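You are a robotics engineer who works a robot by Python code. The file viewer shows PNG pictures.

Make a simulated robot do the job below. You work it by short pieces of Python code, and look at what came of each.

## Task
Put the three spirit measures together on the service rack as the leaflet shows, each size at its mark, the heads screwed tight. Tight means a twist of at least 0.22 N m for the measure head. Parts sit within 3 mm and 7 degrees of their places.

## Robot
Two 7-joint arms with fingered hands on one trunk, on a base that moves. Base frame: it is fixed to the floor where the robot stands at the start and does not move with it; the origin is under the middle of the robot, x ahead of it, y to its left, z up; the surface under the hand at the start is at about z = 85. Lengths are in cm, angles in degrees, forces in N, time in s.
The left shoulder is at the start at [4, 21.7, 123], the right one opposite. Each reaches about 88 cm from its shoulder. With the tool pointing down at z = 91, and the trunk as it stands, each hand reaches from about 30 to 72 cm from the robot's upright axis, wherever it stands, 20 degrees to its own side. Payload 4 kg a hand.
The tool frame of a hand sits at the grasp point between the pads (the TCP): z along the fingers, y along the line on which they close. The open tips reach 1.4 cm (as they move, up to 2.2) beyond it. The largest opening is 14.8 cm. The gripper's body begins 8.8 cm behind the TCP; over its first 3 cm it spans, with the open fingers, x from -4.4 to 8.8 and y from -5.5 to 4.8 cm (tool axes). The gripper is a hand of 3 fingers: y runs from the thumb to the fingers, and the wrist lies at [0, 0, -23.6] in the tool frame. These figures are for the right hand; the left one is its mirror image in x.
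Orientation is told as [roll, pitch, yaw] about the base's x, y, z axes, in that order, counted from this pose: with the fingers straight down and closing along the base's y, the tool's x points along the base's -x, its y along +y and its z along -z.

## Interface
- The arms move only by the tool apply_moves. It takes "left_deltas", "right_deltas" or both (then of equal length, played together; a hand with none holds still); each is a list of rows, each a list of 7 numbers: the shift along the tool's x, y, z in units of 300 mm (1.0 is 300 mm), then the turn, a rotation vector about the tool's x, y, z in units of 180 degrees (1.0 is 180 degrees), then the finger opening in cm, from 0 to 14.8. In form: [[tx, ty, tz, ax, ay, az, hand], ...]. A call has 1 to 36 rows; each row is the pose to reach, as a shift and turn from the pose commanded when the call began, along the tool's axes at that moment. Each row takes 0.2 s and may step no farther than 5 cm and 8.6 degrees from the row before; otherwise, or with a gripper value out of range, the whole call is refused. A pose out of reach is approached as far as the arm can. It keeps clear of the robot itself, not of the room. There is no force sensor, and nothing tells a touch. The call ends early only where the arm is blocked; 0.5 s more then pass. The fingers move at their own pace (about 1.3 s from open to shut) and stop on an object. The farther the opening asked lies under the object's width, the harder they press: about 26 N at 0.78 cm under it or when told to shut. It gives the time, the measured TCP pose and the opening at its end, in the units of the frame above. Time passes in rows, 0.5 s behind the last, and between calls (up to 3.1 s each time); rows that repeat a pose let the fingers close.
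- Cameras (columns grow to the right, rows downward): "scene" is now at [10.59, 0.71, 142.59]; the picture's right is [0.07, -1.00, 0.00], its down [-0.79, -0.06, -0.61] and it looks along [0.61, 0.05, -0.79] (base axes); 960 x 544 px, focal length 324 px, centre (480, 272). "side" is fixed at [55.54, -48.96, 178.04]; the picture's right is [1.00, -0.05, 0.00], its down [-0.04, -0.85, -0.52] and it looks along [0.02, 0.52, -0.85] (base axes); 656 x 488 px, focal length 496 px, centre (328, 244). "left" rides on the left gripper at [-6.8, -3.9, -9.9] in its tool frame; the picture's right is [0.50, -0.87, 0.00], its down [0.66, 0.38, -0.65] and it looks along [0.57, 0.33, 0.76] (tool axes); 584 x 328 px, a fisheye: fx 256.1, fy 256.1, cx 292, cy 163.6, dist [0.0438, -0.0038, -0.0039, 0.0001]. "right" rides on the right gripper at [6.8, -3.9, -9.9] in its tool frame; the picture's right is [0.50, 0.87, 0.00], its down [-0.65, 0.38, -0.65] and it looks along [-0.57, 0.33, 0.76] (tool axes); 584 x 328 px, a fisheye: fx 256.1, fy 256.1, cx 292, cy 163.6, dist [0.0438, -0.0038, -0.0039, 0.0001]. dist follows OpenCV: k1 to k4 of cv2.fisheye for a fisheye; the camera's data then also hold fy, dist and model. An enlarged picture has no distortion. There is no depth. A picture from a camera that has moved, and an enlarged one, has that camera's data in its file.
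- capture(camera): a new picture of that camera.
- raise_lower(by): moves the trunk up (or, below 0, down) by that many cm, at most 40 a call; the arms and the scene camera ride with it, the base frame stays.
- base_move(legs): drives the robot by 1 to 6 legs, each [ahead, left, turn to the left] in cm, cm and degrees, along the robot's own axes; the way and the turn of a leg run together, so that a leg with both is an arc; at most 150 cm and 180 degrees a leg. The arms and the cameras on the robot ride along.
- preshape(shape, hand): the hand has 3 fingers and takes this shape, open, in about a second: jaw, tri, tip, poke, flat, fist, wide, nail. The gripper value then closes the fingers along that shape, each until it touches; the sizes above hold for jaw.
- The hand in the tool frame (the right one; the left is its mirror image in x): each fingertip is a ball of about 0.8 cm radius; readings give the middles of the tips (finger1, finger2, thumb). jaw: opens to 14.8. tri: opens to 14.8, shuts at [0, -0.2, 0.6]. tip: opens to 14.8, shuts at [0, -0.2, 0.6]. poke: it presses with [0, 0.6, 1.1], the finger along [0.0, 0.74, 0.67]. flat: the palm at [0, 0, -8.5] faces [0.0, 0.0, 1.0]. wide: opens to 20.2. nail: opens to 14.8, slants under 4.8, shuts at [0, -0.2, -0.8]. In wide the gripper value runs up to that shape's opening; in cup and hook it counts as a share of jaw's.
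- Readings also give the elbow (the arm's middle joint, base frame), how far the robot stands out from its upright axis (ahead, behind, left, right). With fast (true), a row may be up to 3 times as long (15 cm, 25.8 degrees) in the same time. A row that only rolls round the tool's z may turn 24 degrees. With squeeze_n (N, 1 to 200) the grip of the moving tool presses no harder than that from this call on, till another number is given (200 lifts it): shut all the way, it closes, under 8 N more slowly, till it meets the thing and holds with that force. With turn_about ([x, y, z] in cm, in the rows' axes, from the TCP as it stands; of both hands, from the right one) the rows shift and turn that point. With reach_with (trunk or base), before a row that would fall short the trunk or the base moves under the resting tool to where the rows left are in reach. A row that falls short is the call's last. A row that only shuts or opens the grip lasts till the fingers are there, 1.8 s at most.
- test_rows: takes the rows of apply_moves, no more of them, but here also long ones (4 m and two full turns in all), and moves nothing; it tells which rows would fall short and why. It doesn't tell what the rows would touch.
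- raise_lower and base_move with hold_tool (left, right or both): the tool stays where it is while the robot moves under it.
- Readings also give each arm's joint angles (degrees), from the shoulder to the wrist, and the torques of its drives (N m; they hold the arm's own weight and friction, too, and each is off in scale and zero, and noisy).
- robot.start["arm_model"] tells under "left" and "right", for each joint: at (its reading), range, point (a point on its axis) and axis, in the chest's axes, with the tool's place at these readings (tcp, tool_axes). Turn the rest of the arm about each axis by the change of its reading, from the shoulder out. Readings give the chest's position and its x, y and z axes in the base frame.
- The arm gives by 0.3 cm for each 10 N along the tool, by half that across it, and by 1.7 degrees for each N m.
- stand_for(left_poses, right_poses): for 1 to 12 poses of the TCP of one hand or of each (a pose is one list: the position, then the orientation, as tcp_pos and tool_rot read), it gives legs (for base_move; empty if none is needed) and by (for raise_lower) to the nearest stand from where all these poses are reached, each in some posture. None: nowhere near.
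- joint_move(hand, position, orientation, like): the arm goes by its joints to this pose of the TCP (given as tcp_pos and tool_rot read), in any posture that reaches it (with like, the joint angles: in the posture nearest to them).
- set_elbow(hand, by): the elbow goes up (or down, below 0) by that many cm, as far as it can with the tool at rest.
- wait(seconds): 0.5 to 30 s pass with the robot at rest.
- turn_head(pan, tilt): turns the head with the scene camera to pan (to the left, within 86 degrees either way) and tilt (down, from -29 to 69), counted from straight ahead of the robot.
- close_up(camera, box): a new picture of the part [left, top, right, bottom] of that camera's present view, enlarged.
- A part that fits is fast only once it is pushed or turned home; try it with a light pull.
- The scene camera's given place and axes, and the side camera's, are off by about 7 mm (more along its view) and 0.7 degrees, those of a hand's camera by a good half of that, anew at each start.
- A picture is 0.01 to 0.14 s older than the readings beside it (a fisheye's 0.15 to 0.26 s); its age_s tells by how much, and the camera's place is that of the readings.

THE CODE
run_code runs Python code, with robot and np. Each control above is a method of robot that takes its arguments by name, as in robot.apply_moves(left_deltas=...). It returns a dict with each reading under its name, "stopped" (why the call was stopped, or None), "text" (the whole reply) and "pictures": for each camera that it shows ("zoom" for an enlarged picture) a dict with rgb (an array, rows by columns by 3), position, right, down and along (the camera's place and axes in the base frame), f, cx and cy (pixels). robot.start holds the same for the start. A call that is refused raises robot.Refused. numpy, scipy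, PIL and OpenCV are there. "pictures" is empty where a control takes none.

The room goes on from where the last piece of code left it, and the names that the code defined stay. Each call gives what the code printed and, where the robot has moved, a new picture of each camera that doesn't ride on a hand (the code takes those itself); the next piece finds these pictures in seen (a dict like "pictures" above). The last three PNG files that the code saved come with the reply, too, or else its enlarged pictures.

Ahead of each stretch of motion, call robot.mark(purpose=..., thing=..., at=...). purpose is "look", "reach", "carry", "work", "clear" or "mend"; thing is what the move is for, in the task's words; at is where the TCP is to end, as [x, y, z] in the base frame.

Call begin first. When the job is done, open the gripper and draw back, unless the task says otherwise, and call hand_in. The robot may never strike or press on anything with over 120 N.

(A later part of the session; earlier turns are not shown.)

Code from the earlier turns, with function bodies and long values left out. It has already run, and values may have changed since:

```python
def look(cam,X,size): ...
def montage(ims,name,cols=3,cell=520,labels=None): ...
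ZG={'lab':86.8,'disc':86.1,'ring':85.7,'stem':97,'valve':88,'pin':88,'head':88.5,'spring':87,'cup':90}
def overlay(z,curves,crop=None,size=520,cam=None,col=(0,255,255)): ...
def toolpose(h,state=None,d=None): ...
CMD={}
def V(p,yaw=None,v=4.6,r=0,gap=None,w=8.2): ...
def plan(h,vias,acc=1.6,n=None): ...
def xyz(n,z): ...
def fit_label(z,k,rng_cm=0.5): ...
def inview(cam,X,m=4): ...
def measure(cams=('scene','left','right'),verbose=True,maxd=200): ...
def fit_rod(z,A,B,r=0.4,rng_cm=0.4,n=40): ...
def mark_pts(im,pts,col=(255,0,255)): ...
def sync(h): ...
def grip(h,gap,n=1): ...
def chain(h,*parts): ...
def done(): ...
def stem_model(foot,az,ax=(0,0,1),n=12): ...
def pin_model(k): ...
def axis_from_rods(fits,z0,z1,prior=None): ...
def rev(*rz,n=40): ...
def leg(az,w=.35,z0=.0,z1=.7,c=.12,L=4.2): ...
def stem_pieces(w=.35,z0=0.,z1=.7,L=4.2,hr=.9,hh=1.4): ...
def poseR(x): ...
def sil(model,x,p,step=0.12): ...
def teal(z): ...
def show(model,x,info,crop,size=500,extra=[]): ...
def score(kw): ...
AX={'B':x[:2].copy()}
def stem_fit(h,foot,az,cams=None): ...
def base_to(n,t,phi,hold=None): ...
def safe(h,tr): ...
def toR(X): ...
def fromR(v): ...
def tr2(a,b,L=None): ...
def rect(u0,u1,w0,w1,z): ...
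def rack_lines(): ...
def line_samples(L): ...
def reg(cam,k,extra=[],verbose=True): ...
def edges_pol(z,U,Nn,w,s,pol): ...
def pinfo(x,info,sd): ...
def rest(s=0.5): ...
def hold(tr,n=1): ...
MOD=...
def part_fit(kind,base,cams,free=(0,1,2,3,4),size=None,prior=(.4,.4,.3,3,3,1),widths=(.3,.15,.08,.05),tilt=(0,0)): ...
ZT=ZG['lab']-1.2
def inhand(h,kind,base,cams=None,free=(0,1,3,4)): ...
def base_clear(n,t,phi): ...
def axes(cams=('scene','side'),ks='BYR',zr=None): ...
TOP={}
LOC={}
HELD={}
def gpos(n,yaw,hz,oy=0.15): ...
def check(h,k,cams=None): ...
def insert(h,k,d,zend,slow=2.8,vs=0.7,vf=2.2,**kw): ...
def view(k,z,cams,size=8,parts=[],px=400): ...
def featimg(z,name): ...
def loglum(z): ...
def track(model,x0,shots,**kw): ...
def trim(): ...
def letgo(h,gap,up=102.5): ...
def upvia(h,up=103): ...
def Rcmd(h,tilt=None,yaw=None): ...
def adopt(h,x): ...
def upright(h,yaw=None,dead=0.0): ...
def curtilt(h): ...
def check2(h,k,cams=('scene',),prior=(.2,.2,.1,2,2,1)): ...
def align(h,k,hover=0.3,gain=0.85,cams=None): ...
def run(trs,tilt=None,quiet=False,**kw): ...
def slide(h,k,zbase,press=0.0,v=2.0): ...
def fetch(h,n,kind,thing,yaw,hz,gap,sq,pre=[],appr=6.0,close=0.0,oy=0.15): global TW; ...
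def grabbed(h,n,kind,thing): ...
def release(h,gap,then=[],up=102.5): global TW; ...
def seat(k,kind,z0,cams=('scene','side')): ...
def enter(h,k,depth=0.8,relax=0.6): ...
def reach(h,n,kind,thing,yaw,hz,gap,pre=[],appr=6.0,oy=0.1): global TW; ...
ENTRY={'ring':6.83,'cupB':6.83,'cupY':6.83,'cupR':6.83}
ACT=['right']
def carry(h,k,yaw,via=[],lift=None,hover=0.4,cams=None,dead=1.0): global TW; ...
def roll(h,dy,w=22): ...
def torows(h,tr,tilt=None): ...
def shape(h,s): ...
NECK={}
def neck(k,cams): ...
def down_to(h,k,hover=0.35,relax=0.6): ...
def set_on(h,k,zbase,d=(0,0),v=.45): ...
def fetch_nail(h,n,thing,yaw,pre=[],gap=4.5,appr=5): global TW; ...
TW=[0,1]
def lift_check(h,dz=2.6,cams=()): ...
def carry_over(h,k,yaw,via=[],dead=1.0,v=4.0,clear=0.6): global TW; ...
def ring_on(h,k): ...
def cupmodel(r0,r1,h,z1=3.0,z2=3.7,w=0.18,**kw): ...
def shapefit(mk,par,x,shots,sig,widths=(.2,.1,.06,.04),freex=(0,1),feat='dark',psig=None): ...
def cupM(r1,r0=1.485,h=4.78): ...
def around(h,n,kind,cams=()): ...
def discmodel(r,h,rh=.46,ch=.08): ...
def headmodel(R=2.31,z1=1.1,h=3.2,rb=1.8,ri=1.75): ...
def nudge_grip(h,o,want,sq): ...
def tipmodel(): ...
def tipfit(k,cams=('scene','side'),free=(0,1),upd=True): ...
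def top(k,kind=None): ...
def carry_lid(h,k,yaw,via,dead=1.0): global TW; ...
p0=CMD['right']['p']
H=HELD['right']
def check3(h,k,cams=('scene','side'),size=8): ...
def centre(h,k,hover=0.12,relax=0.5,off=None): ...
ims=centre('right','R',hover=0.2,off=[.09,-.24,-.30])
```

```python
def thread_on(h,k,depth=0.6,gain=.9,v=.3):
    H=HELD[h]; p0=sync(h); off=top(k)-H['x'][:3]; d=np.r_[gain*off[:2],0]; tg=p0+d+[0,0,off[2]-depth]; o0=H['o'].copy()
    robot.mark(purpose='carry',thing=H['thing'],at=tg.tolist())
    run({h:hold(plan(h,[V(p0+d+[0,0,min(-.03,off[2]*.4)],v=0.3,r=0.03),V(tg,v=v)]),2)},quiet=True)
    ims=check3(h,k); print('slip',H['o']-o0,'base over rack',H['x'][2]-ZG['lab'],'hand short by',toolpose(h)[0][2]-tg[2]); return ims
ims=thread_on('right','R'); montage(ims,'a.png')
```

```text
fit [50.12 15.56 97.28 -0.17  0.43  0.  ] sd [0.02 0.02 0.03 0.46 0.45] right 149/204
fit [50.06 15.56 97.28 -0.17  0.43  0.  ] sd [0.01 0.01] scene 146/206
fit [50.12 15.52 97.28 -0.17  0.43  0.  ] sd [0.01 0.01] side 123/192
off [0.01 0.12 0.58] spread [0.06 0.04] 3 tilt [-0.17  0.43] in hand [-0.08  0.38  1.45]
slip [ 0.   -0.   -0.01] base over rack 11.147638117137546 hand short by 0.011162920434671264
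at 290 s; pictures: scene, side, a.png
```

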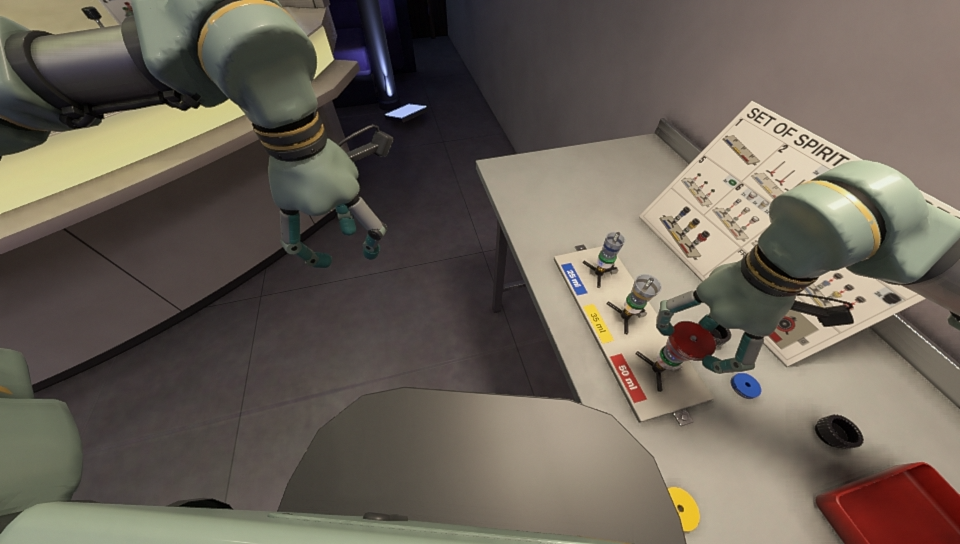

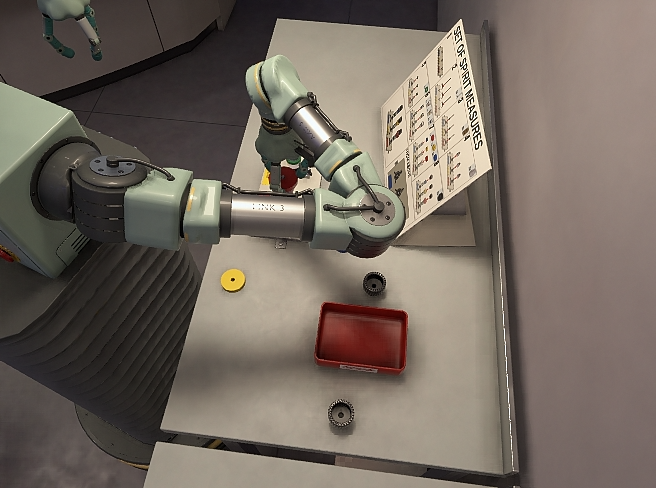

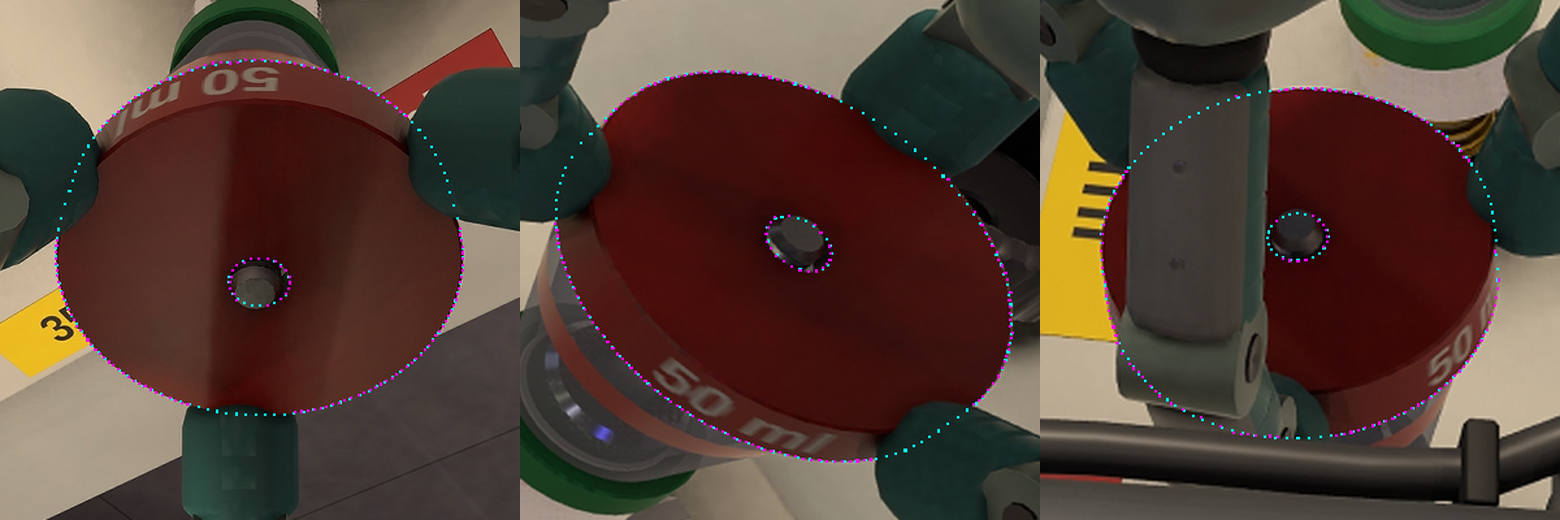

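```python
def lid_down(h,k,d,zbase=9.98):
    H=HELD[h]; p0=sync(h); d=np.r_[d,0]; tg=p0+d+[0,0,ZG['lab']+zbase-H['x'][2]]; o0=H['o'].copy()
    robot.mark(purpose='carry',thing=H['thing'],at=tg.tolist())
    r=run({h:hold(plan(h,[V(p0+d-[0,0,.15],v=.25,r=.03),V(tg,v=.3)]),2)})
    ims=check3(h,k); print('slip',H['o']-o0,'base over rack',H['x'][2]-ZG['lab'],'hand short by',toolpose(h)[0][2]-tg[2]); return ims
ims=lid_down('right','R',[.02,.16]); ims+=seat('R','ring',5.23,('scene','right')); montage(ims,'a.png')
```

```text
right cmd [50.52 15.74 97.56] 105.0 | cam-cmd [ 0.08 -0.05  0.34] [-0.18  0.07 -0.25] | read-cmd [0.08 0.25 0.38] | gap 5.33
   q [62.0, 64.9, -57.3, 134.2, -140.3, 129.2, 65.2] elbow [64.43, -8.1, 115.43] tips [[3.06, 1.69, 0.48], [-3.18, 1.79, 0.55], [-0.05, -3.14, 0.45]] tq [9.01, 4.63, 2.84, -0.25, -0.27, -0.13, -0.36] chest [7.42, 0.51, 122.39] t 291.2
fit [50.16 15.76 96.46  0.06  0.42  0.  ] sd [0.02 0.02 0.03 0.46 0.44] right 147/204
fit [50.13 15.78 96.46  0.06  0.42  0.  ] sd [0.01 0.01] scene 142/203
fit [50.15 15.75 96.46  0.06  0.42  0.  ] sd [0.01 0.01] side 134/194
off [-0.04 -0.09  1.4 ] spread [0.03 0.02] 3 tilt [0.06 0.42] in hand [-0.07  0.39  1.39]
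slip [ 0.01  0.01 -0.06] base over rack 10.330525390419979 hand short by 0.2874067255642956
fit [50.11 15.78 91.32 -0.2   1.63  0.  ] sd [0.01 0.01 0.01 0.99 0.87] scene 102/171 right 68/160
SEAT R ring z 5.19 xy off [-0.01  0.09] tilt [-0.2   1.63]
at 291 s; pictures: scene, side, a.png
```

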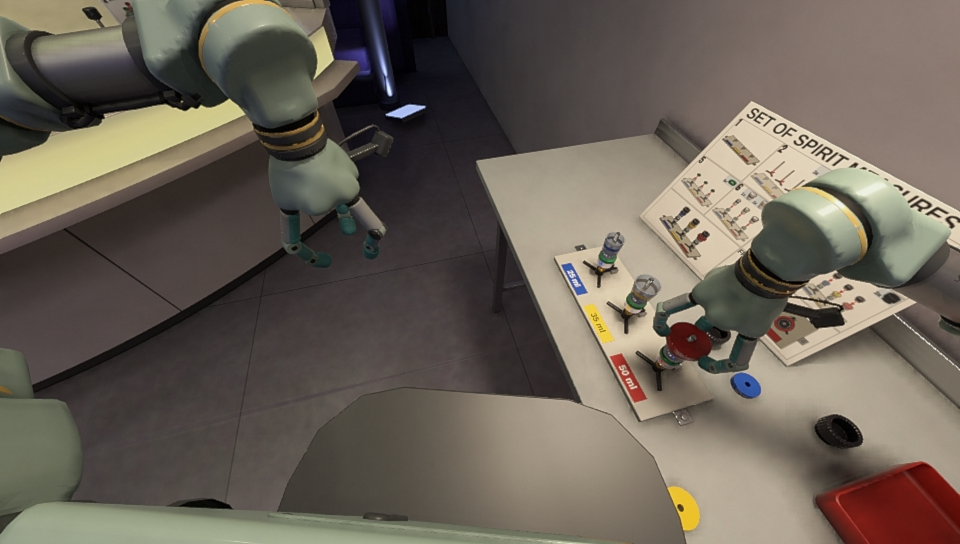

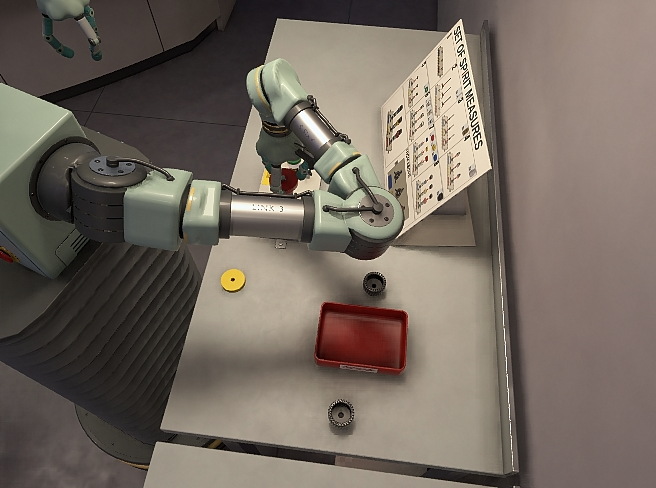

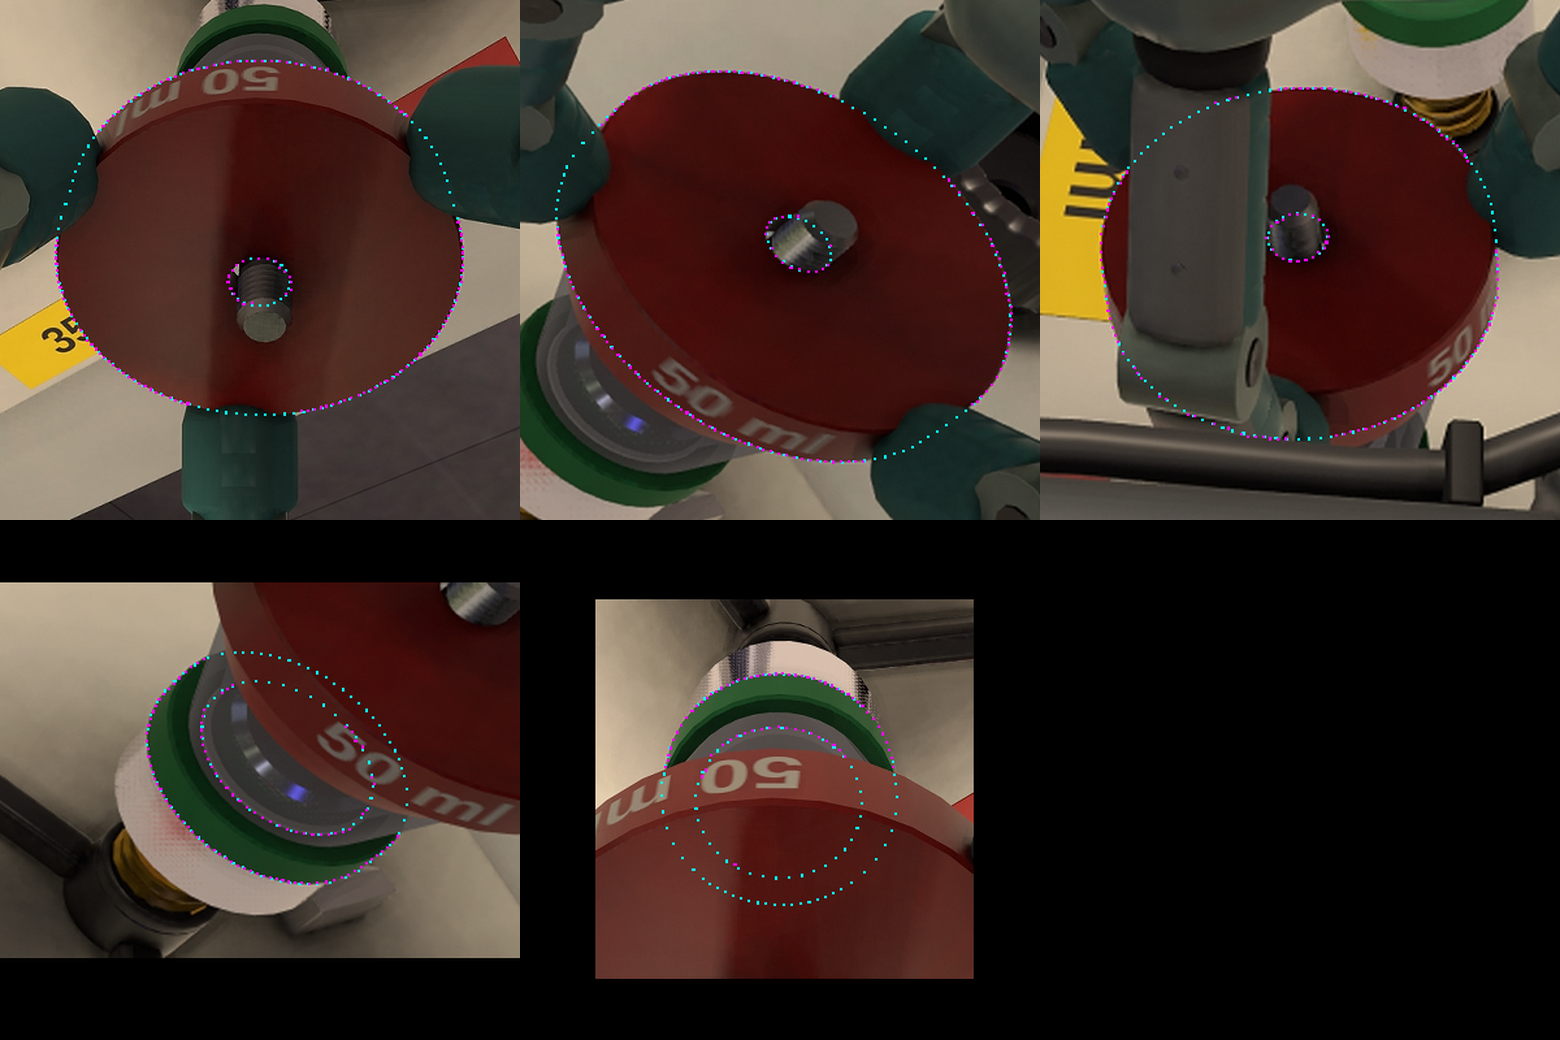

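```python
def top(k,kind=None):
    kind=kind or HELD[ACT[0]]['kind']
    if kind in ENTRY: return np.r_[NECK.get(k,AX[k]),ZG['lab']+ENTRY[kind]]
    if kind.startswith('disc'): return TOP[k]-[0,0,.4]
    return TOP[k].copy()
letgo('right',7.2,102)
reach('right','discB','discB','25 ml lid',110,1.33,5.7,pre=[V(np.r_[CMD['right']['p'][:2],102.6],105,r=2,v=3.5,gap=7.2),V(np.r_[LOC['discB']+[-1,1],100],110,r=5,v=4,gap=5.7)],appr=3.5,oy=0.15)
def lid_seen(h,n):
    p,R=toolpose(h); x,info=part_fit(n,np.r_[LOC[n],ZT],[h],free=(0,1,2),widths=(.35,.2,.1,.06)); o=R.T@(x[:3]-p); print('in tool',o); return o,show(MOD[n],x,info,(x[:3]+[0,0,.5],11),400)
o,ims=lid_seen('right','discB'); X=np.r_[LOC['discB'],ZT+2]; ims+=[overlay(look(c,X,24),[],crop=(X,22)) for c in ('scene',)]
ims+=seat('R','discR',10.32,('scene','side'))
montage(ims,'a.png',cols=4,cell=400)
```

```text
right cmd [62.43  6.99 86.3 ] 110.0 | cam-cmd [-0.11 -0.2   0.19] [-0.08  0.06  0.21] | read-cmd [-0.01  0.01  0.19] | gap 5.67
   q [42.8, 84.5, -64.2, 118.8, -130.0, 87.4, 50.7] elbow [62.12, -19.7, 118.66] tips [[3.24, 1.81, 0.61], [-3.07, 1.75, 0.56], [0.03, -3.62, 0.55]] tq [5.36, 9.64, 3.26, 0.77, -0.16, -0.06, -0.29] chest [7.45, 0.49, 122.32] t 295.8
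fit [62.32  6.82 84.98  0.    0.    0.  ] sd [0.02 0.01 0.03] right 147/148
in tool [-0.04 -0.    1.5 ]
fit [50.12 15.8  96.35  0.22 -0.47  0.  ] sd [0.01 0.01 0.01 0.22 0.21] scene 200/206 side 188/194
SEAT R discR z 10.22 xy off [0.01 0.1 ] tilt [ 0.22 -0.47]
at 296 s; pictures: scene, side, a.png
```

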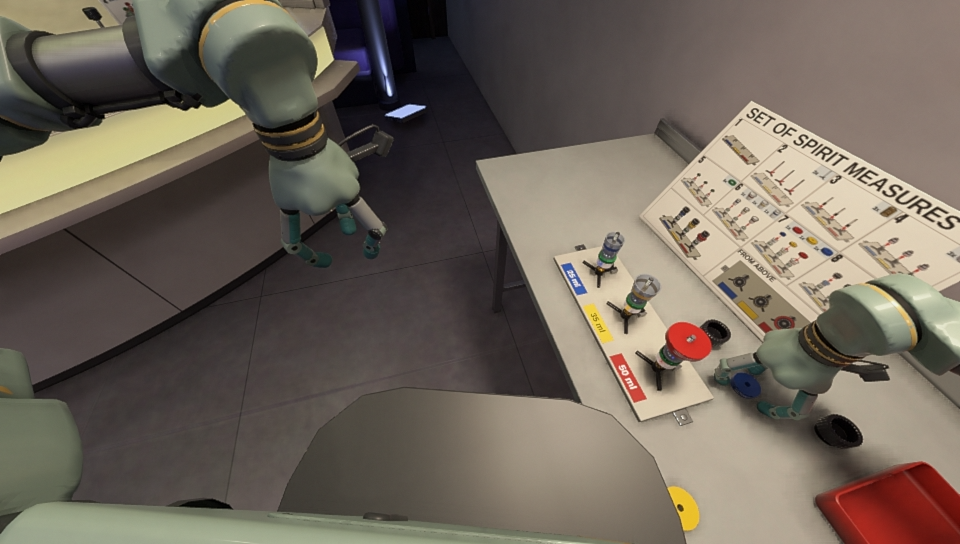

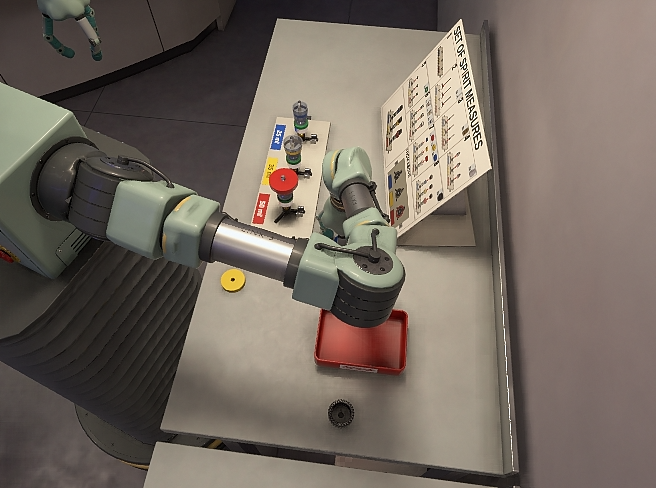

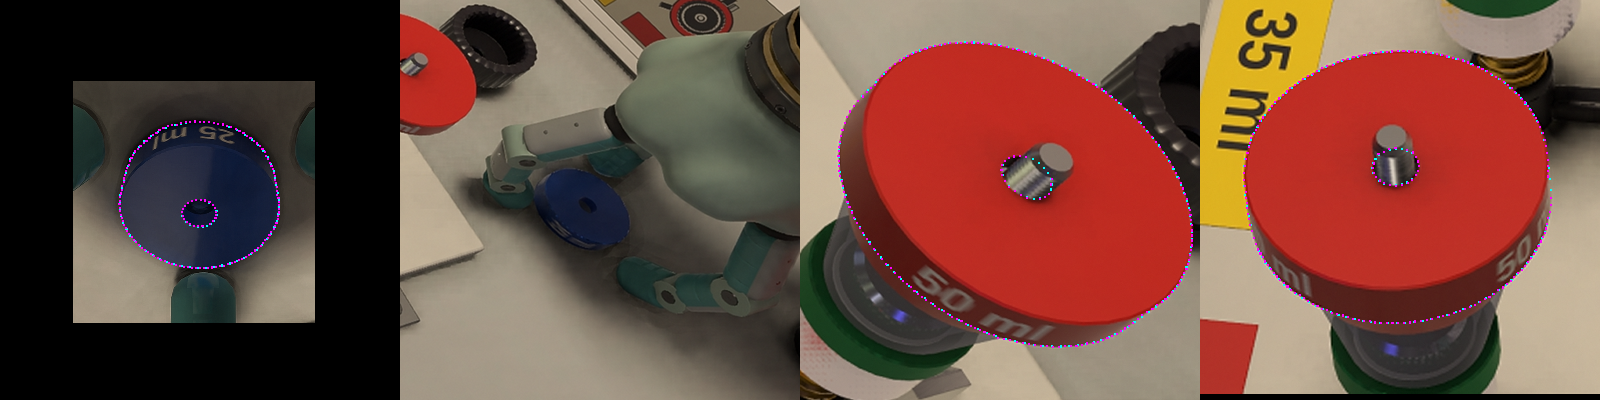

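```python
def top(k,kind=None):
    kind=kind or HELD[ACT[0]]['kind']
    if kind in ENTRY: return np.r_[NECK.get(k,AX[k]),ZG['lab']+ENTRY[kind]]
    if kind.startswith('disc'): return TOP[k]-[0,0,.48]
    return TOP[k].copy()
r=run({'right':chain('right',0.0)},squeeze_n=12)
p,R=toolpose('right'); x,info=part_fit('discB',p+R@np.array([0,.15,1.49]),['right'],prior=(.3,.3,.2,3,3,1),widths=(.25,.12,.06,.04))
HELD['right']=dict(kind='discB',thing='25 ml lid',n='discB'); adopt('right',x); o0=HELD['right']['o'].copy(); print(o0)
ims=show(MOD['discB'],x,info,(x[:3]+[0,0,.5],9),500)
if o0[2]<1.56 and np.hypot(*x[3:5])<3:
    ims+=lift_check('right',dz=2.4); print('slip',HELD['right']['o']-o0)
montage(ims,'a.png',cols=2,cell=500)
```

```text
right cmd [62.43  6.99 86.3 ] 110.0 | cam-cmd [-0.19 -0.04  0.28] [0.06 0.   0.12] | read-cmd [-0.05  0.06  0.27] | gap 4.01
   q [42.9, 84.5, -64.2, 118.8, -129.8, 87.4, 50.7] elbow [62.12, -19.7, 118.66] tips [[2.62, 1.51, 0.61], [-2.55, 1.48, 0.58], [0.04, -2.73, 0.61]] tq [4.22, 10.92, 3.74, -0.04, -0.5, -0.14, -0.29] chest [7.4, 0.51, 122.32] t 296.6
fit [62.3   6.94 85.01  0.74  0.49  0.  ] sd [0.02 0.02 0.04 0.74 0.75] right 140/146
[ 0.03 -0.05  1.56]
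at 297 s; pictures: scene, side, a.png
```

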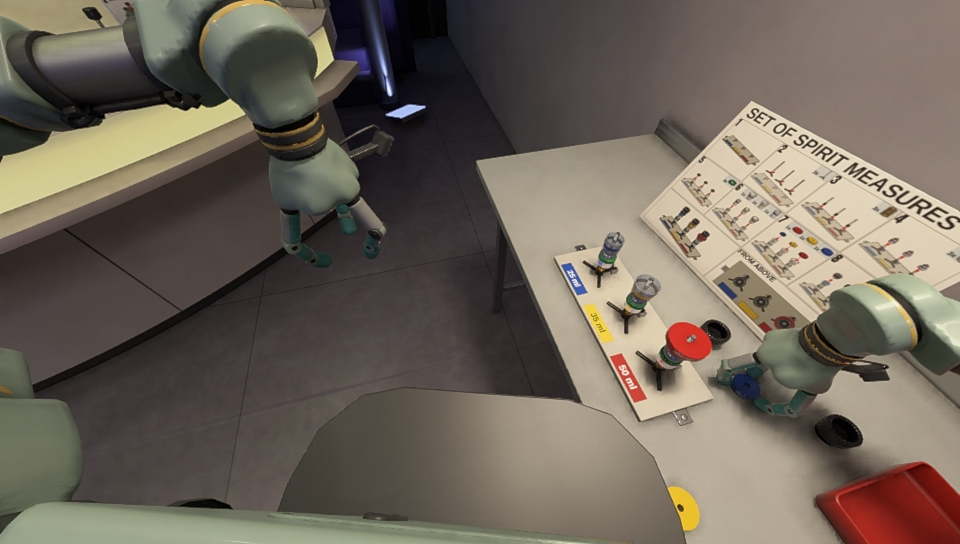

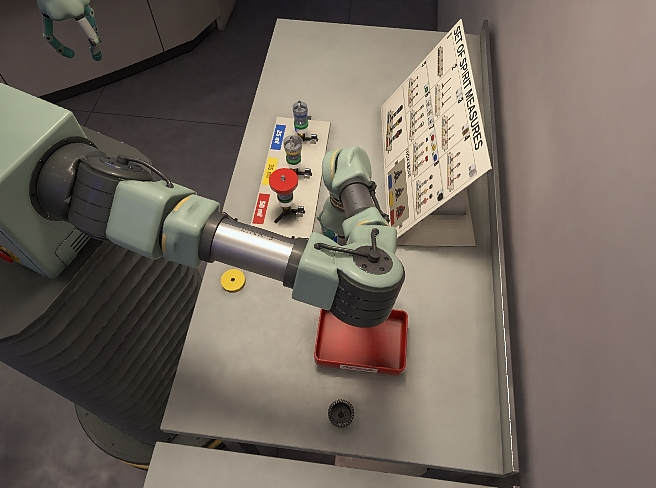

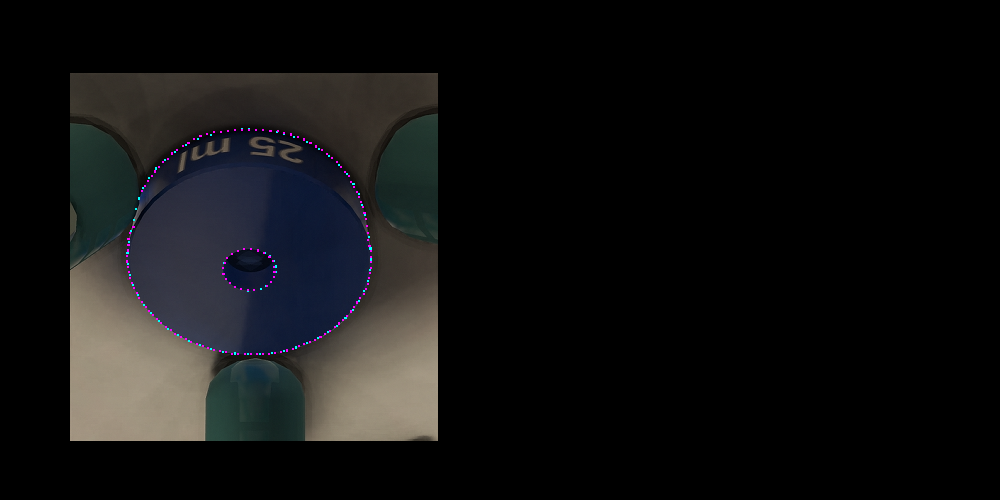

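```python
X=np.r_[LOC['discB'],ZT+.6]
ims=[overlay(look(c,X,10),[],crop=(X,9),size=600) for c in ('right','scene')]; montage(ims,'a.png',cols=2,cell=600)
c=robot.capture(camera='right'); print({k:v for k,v in c.items() if 'right' in k and 'pict' not in k})
```

```text
{}
at 297 s; pictures: a.png
```

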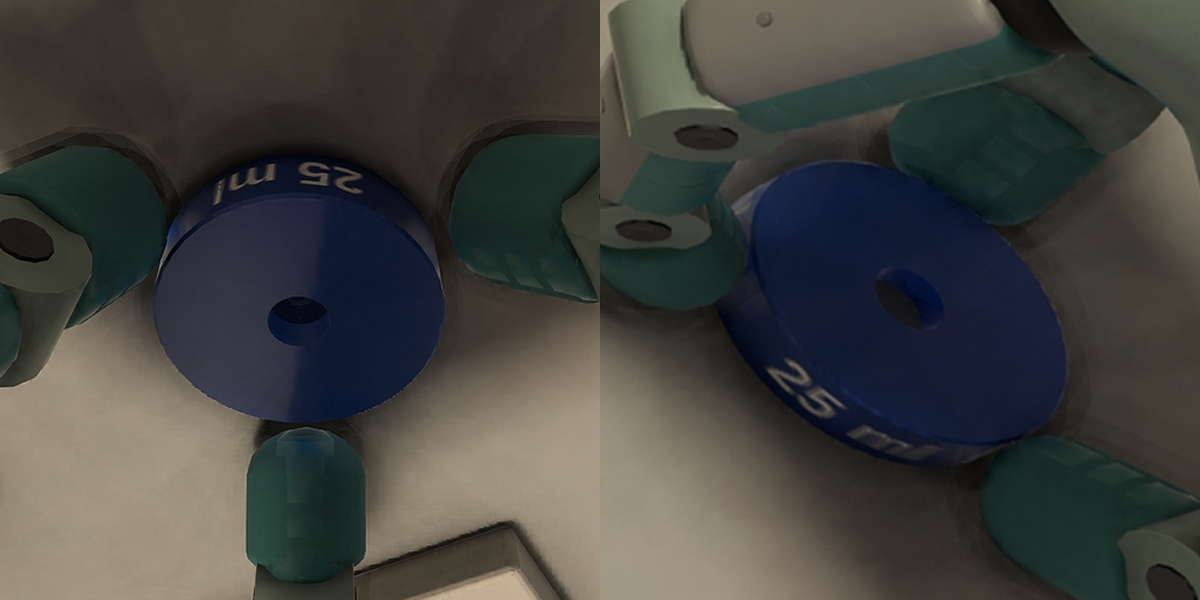

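```python
def lid_lift(h,dz=2.4):
    H=HELD[h]; o0=H['o'].copy(); p0=CMD[h]['p'].copy(); robot.mark(purpose='carry',thing=H['thing'],at=(p0+[0,0,dz]).tolist())
    r=run({h:hold(np.r_[grip(h,0.0,1)+[0,0,.08,0,0],grip(h,0.0,1)+[0,0,.18,0,0],plan(h,[V(p0+[0,0,dz-.18],v=.8)])+[0,0,.18,0,0]],2)}); p,R=toolpose(h)
    x,info=part_fit(H['kind'],p+R@H['o'],[h],prior=(.3,.3,.15,4,4,1),widths=(.3,.15,.08,.04)); adopt(h,x); print('in hand',H['o'],'slip',H['o']-o0,x[3:5])
    X=x[:3]+[0,0,.5]; return show(MOD[H['kind']],x,info,(X,9),600)+[overlay(look('scene',X,10),[],crop=(X,9),size=600)]
ims=lid_lift('right'); montage(ims,'a.png',cols=2,cell=600)
```

```text
right cmd [62.43  6.99 88.7 ] 110.0 | cam-cmd [ 0.17 -0.2   0.19] [-0.06  0.1   0.1 ] | read-cmd [ 0.16 -0.06  0.08] | gap 3.7
   q [44.8, 85.9, -62.6, 120.1, -128.9, 90.9, 48.8] elbow [61.99, -20.41, 119.6] tips [[2.32, 1.34, 0.56], [-2.34, 1.41, 0.46], [-0.01, -2.33, 0.55]] tq [6.12, 10.77, 4.46, 0.79, -0.18, 0.0, -0.25] chest [7.5, 0.5, 122.32] t 298.4
fit [62.33  6.77 87.43  0.84  0.48  0.  ] sd [0.03 0.03 0.04 0.85 0.83] right 99/148
in hand [-0.09  0.26  1.46] slip [-0.11  0.31 -0.11] [0.84 0.48]
at 298 s; pictures: scene, side, a.png
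```

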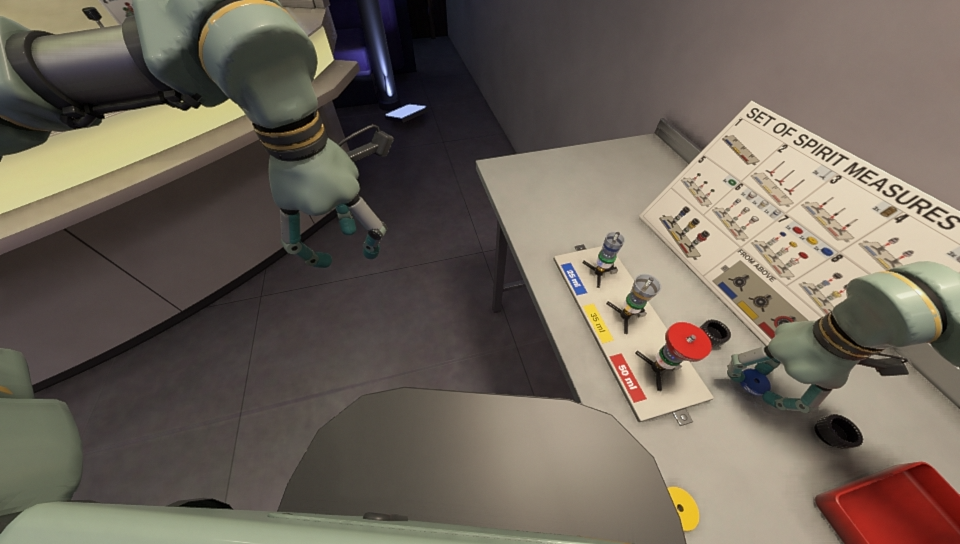

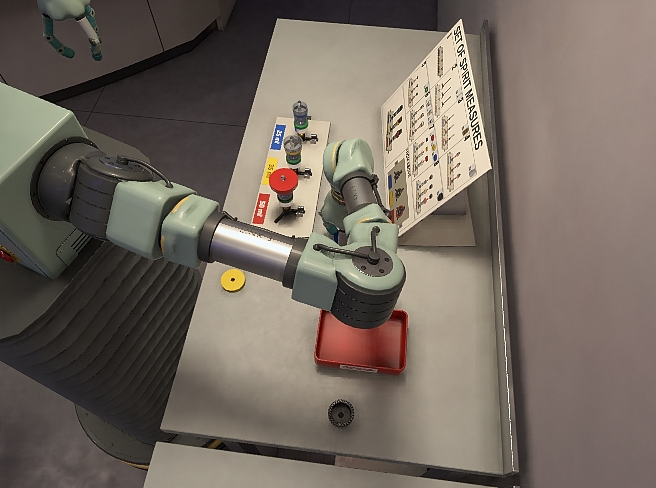

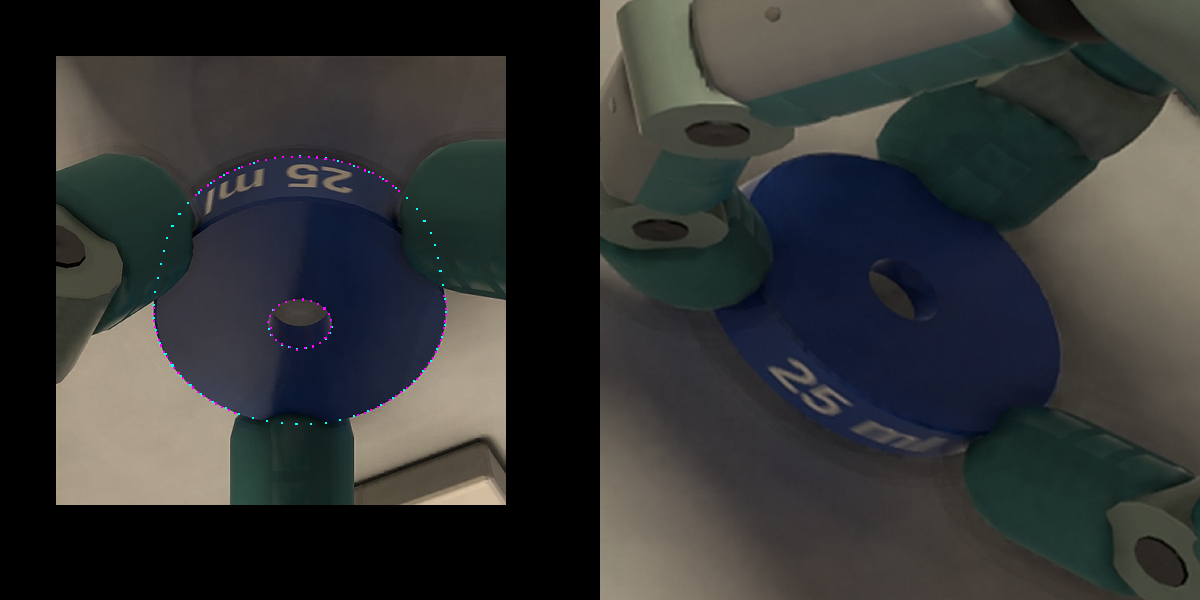

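```python
def carry_lid(h,k,yaw,via,dead=1.0,hover=.5):
    global TW
    ACT[0]=h; H=HELD[h]; p0=sync(h); t=upright(h,yaw,dead); oo=Rcmd(h,t,yaw)@H['o']; tgt=top(k)+[0,0,hover]-oo
    tr=hold(plan(h,via+[V(tgt+[0,0,2.7],yaw,r=1.5,v=3.8),V(tgt,v=.8)],acc=1.0),2); TW=[.2,.8]
    s=robot.test_rows(**{h+'_deltas':torows(h,tr[:36],t)})['text']
    if 'short' in s: TW=[0,1]; print(s); raise RuntimeError('short')
    robot.mark(purpose='carry',thing=H['thing'],at=tgt.tolist())
    r=run({h:tr},tilt=t); TW=[0,1]
    if r[h+'_finger_gap']<2: print('LOST'); raise RuntimeError('lost')
    o0=H['o'].copy(); ims=check3(h,k); print('shift in hand',H['o']-o0); return ims
TOP['B']=np.array([53.99,37.27,98.54]); p0=CMD['right']['p']
ims=carry_lid('right','B',120,[V(np.r_[p0[:2],97],110,r=4,v=2.5),V([62,24,102.5],118,r=8,v=3.8)],dead=1.5)
montage(ims,'a.png')
```

```text
right cmd [ 54.26  37.32 100.02] 120.0 | cam-cmd [-0.16  0.17 -0.11] [-0.13  0.14  0.18] | read-cmd [-0.07  0.29 -0.18] | gap 3.63
   q [81.5, 37.1, -72.9, 87.7, -142.8, 126.8, 34.5] elbow [60.08, 10.57, 118.6] tips [[2.35, 1.27, 0.47], [-2.41, 1.25, 0.56], [-0.01, -2.33, 0.55]] tq [18.24, 1.43, 4.54, 0.57, -0.01, -0.01, -0.33] chest [7.4, 0.61, 122.12] t 303.6
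fit [53.79 37.45 98.32  0.07 -0.09  0.  ] sd [0.03 0.02 0.04 0.79 0.8 ] right 98/148
fit [53.91 37.49 98.32  0.07 -0.09  0.  ] sd [0.01 0.01] scene 93/152
fit [53.85 37.51 98.32  0.07 -0.09  0.  ] sd [0.01 0.02] side 60/151
off [ 0.14 -0.2  -0.26] spread [0.12 0.04] 2 tilt [ 0.07 -0.09] in hand [-0.11  0.23  1.5 ]
shift in hand [-0.02 -0.03  0.04]
at 304 s; pictures: scene, side, a.png
```

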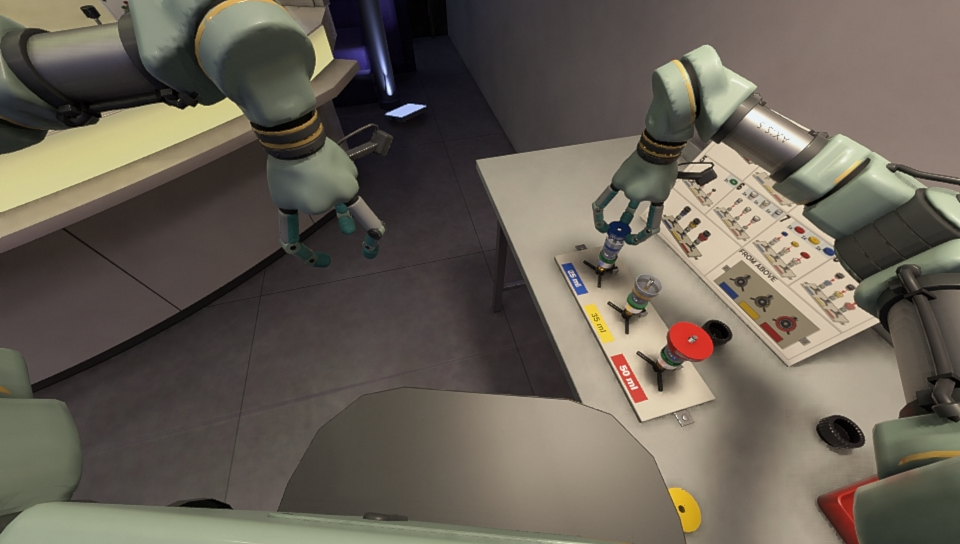

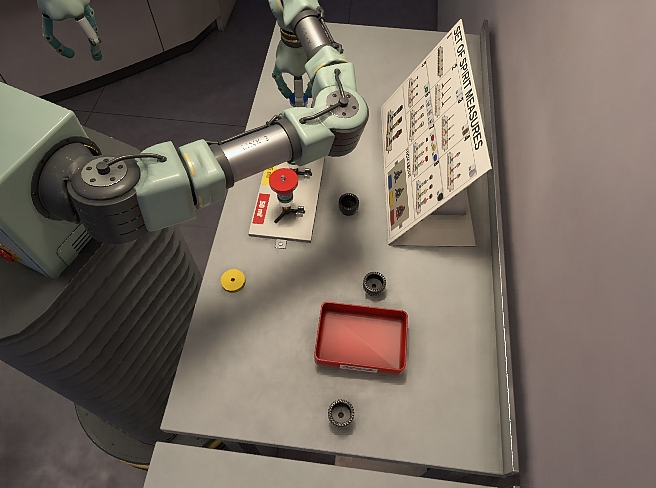

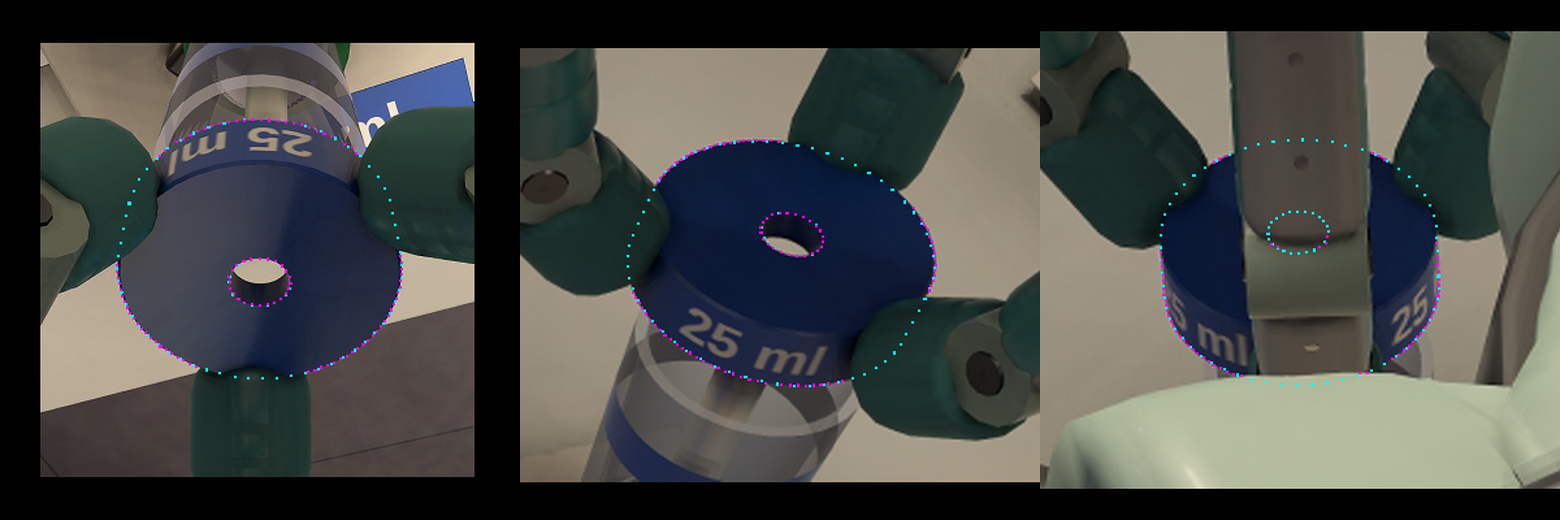

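```python
HELD['right']['x'][:3]=[53.85,37.45,98.37]
ims=thread_on('right','B',depth=0.65,gain=.78); montage(ims,'a.png')
```

```text
fit [53.94 37.39 97.33 -1.37 -2.6   0.  ] sd [0.04 0.03 0.05 0.91 0.94] right 73/149
fit [54.06 37.38 97.33 -1.37 -2.6   0.  ] sd [0.01 0.01] scene 90/152
fit [54.03 37.37 97.33 -1.37 -2.6   0.  ] sd [0.01 0.02] side 57/152
off [-0.01 -0.12  0.73] spread [0.13 0.  ] 2 tilt [-1.37 -2.6 ] in hand [-0.18  0.28  1.53]
slip [-0.07  0.05  0.03] base over rack 11.201937501046203 hand short by 0.0051026013147037474
at 305 s; pictures: scene, side, a.png
```

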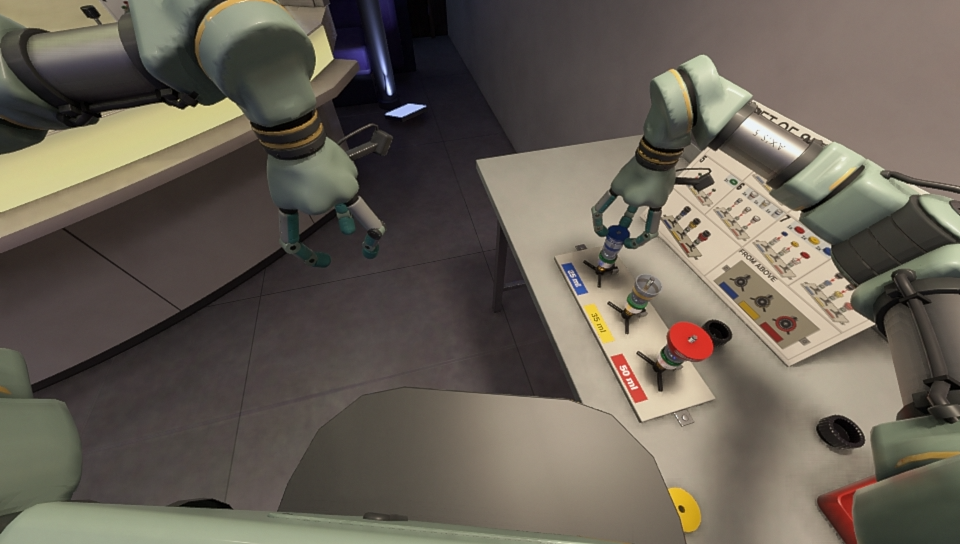

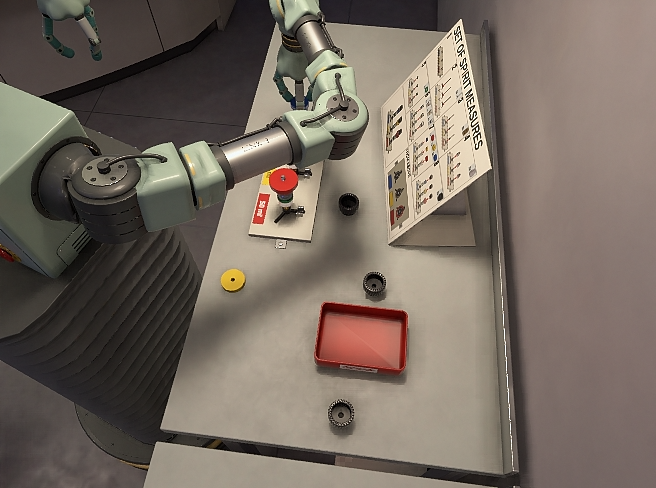

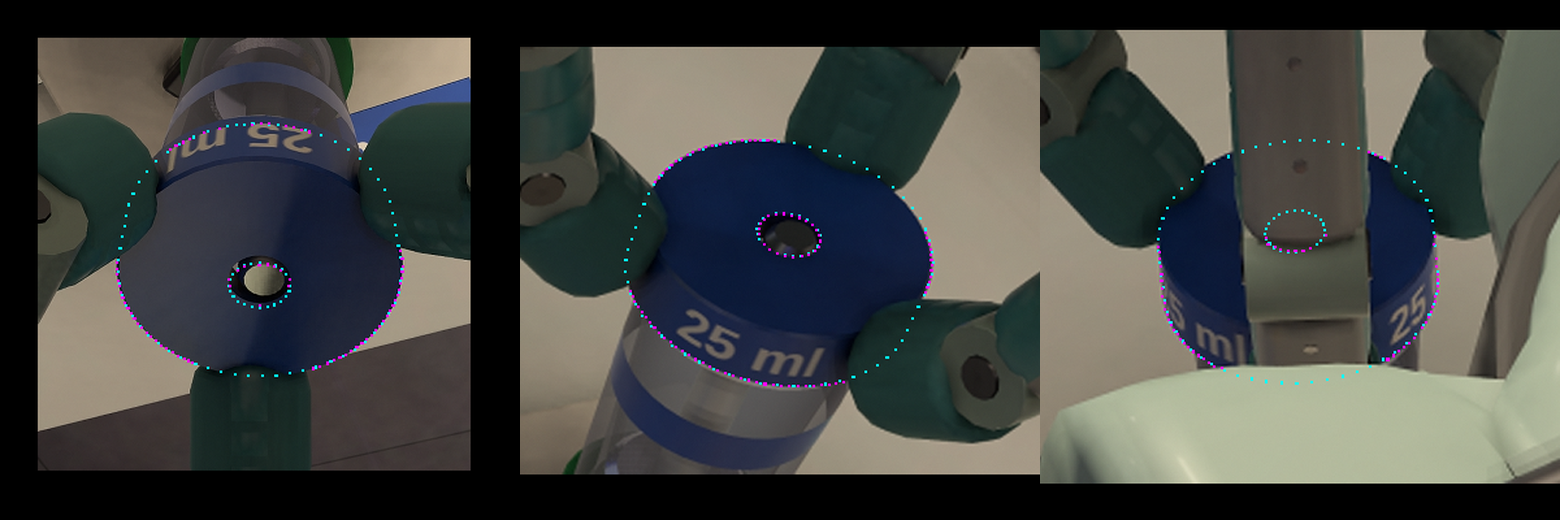

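```python
H=HELD['right']; H['o']=np.array([-.1,.24,1.48]); H['a']=np.array([0,0,-1.]); H['x'][2]=97.39
ims=lid_down('right','B',[0,-.05],zbase=10.15); montage(ims,'a.png')
```

```text
right cmd [54.27 37.33 97.76] 120.0 | cam-cmd [ 0.11 -0.07  0.24] [-0.15  0.05  0.32] | read-cmd [-0.02 -0.04  0.13] | gap 3.64
   q [79.0, 37.3, -72.6, 87.9, -143.2, 124.6, 35.4] elbow [60.38, 9.93, 117.36] tips [[2.35, 1.27, 0.47], [-2.4, 1.4, 0.66], [-0.01, -2.33, 0.55]] tq [16.4, 1.21, 4.05, 0.3, -0.07, -0.05, -0.31] chest [7.36, 0.58, 122.13] t 306.3
fit [53.93 37.33 96.41 -1.37 -2.27  0.  ] sd [0.04 0.03 0.05 0.84 0.9 ] right 84/149
fit [54.02 37.31 96.41 -1.37 -2.27  0.  ] sd [0.01 0.01] scene 84/152
fit [53.99 37.27 96.41 -1.37 -2.27  0.  ] sd [0.01 0.02] side 52/152
off [ 0.01 -0.05  1.65] spread [0.09 0.02] 2 tilt [-1.37 -2.27] in hand [-0.18  0.28  1.51]
slip [-0.08  0.04  0.03] base over rack 10.282394612167252 hand short by 0.16664228863936614
at 306 s; pictures: scene, side, a.png
```

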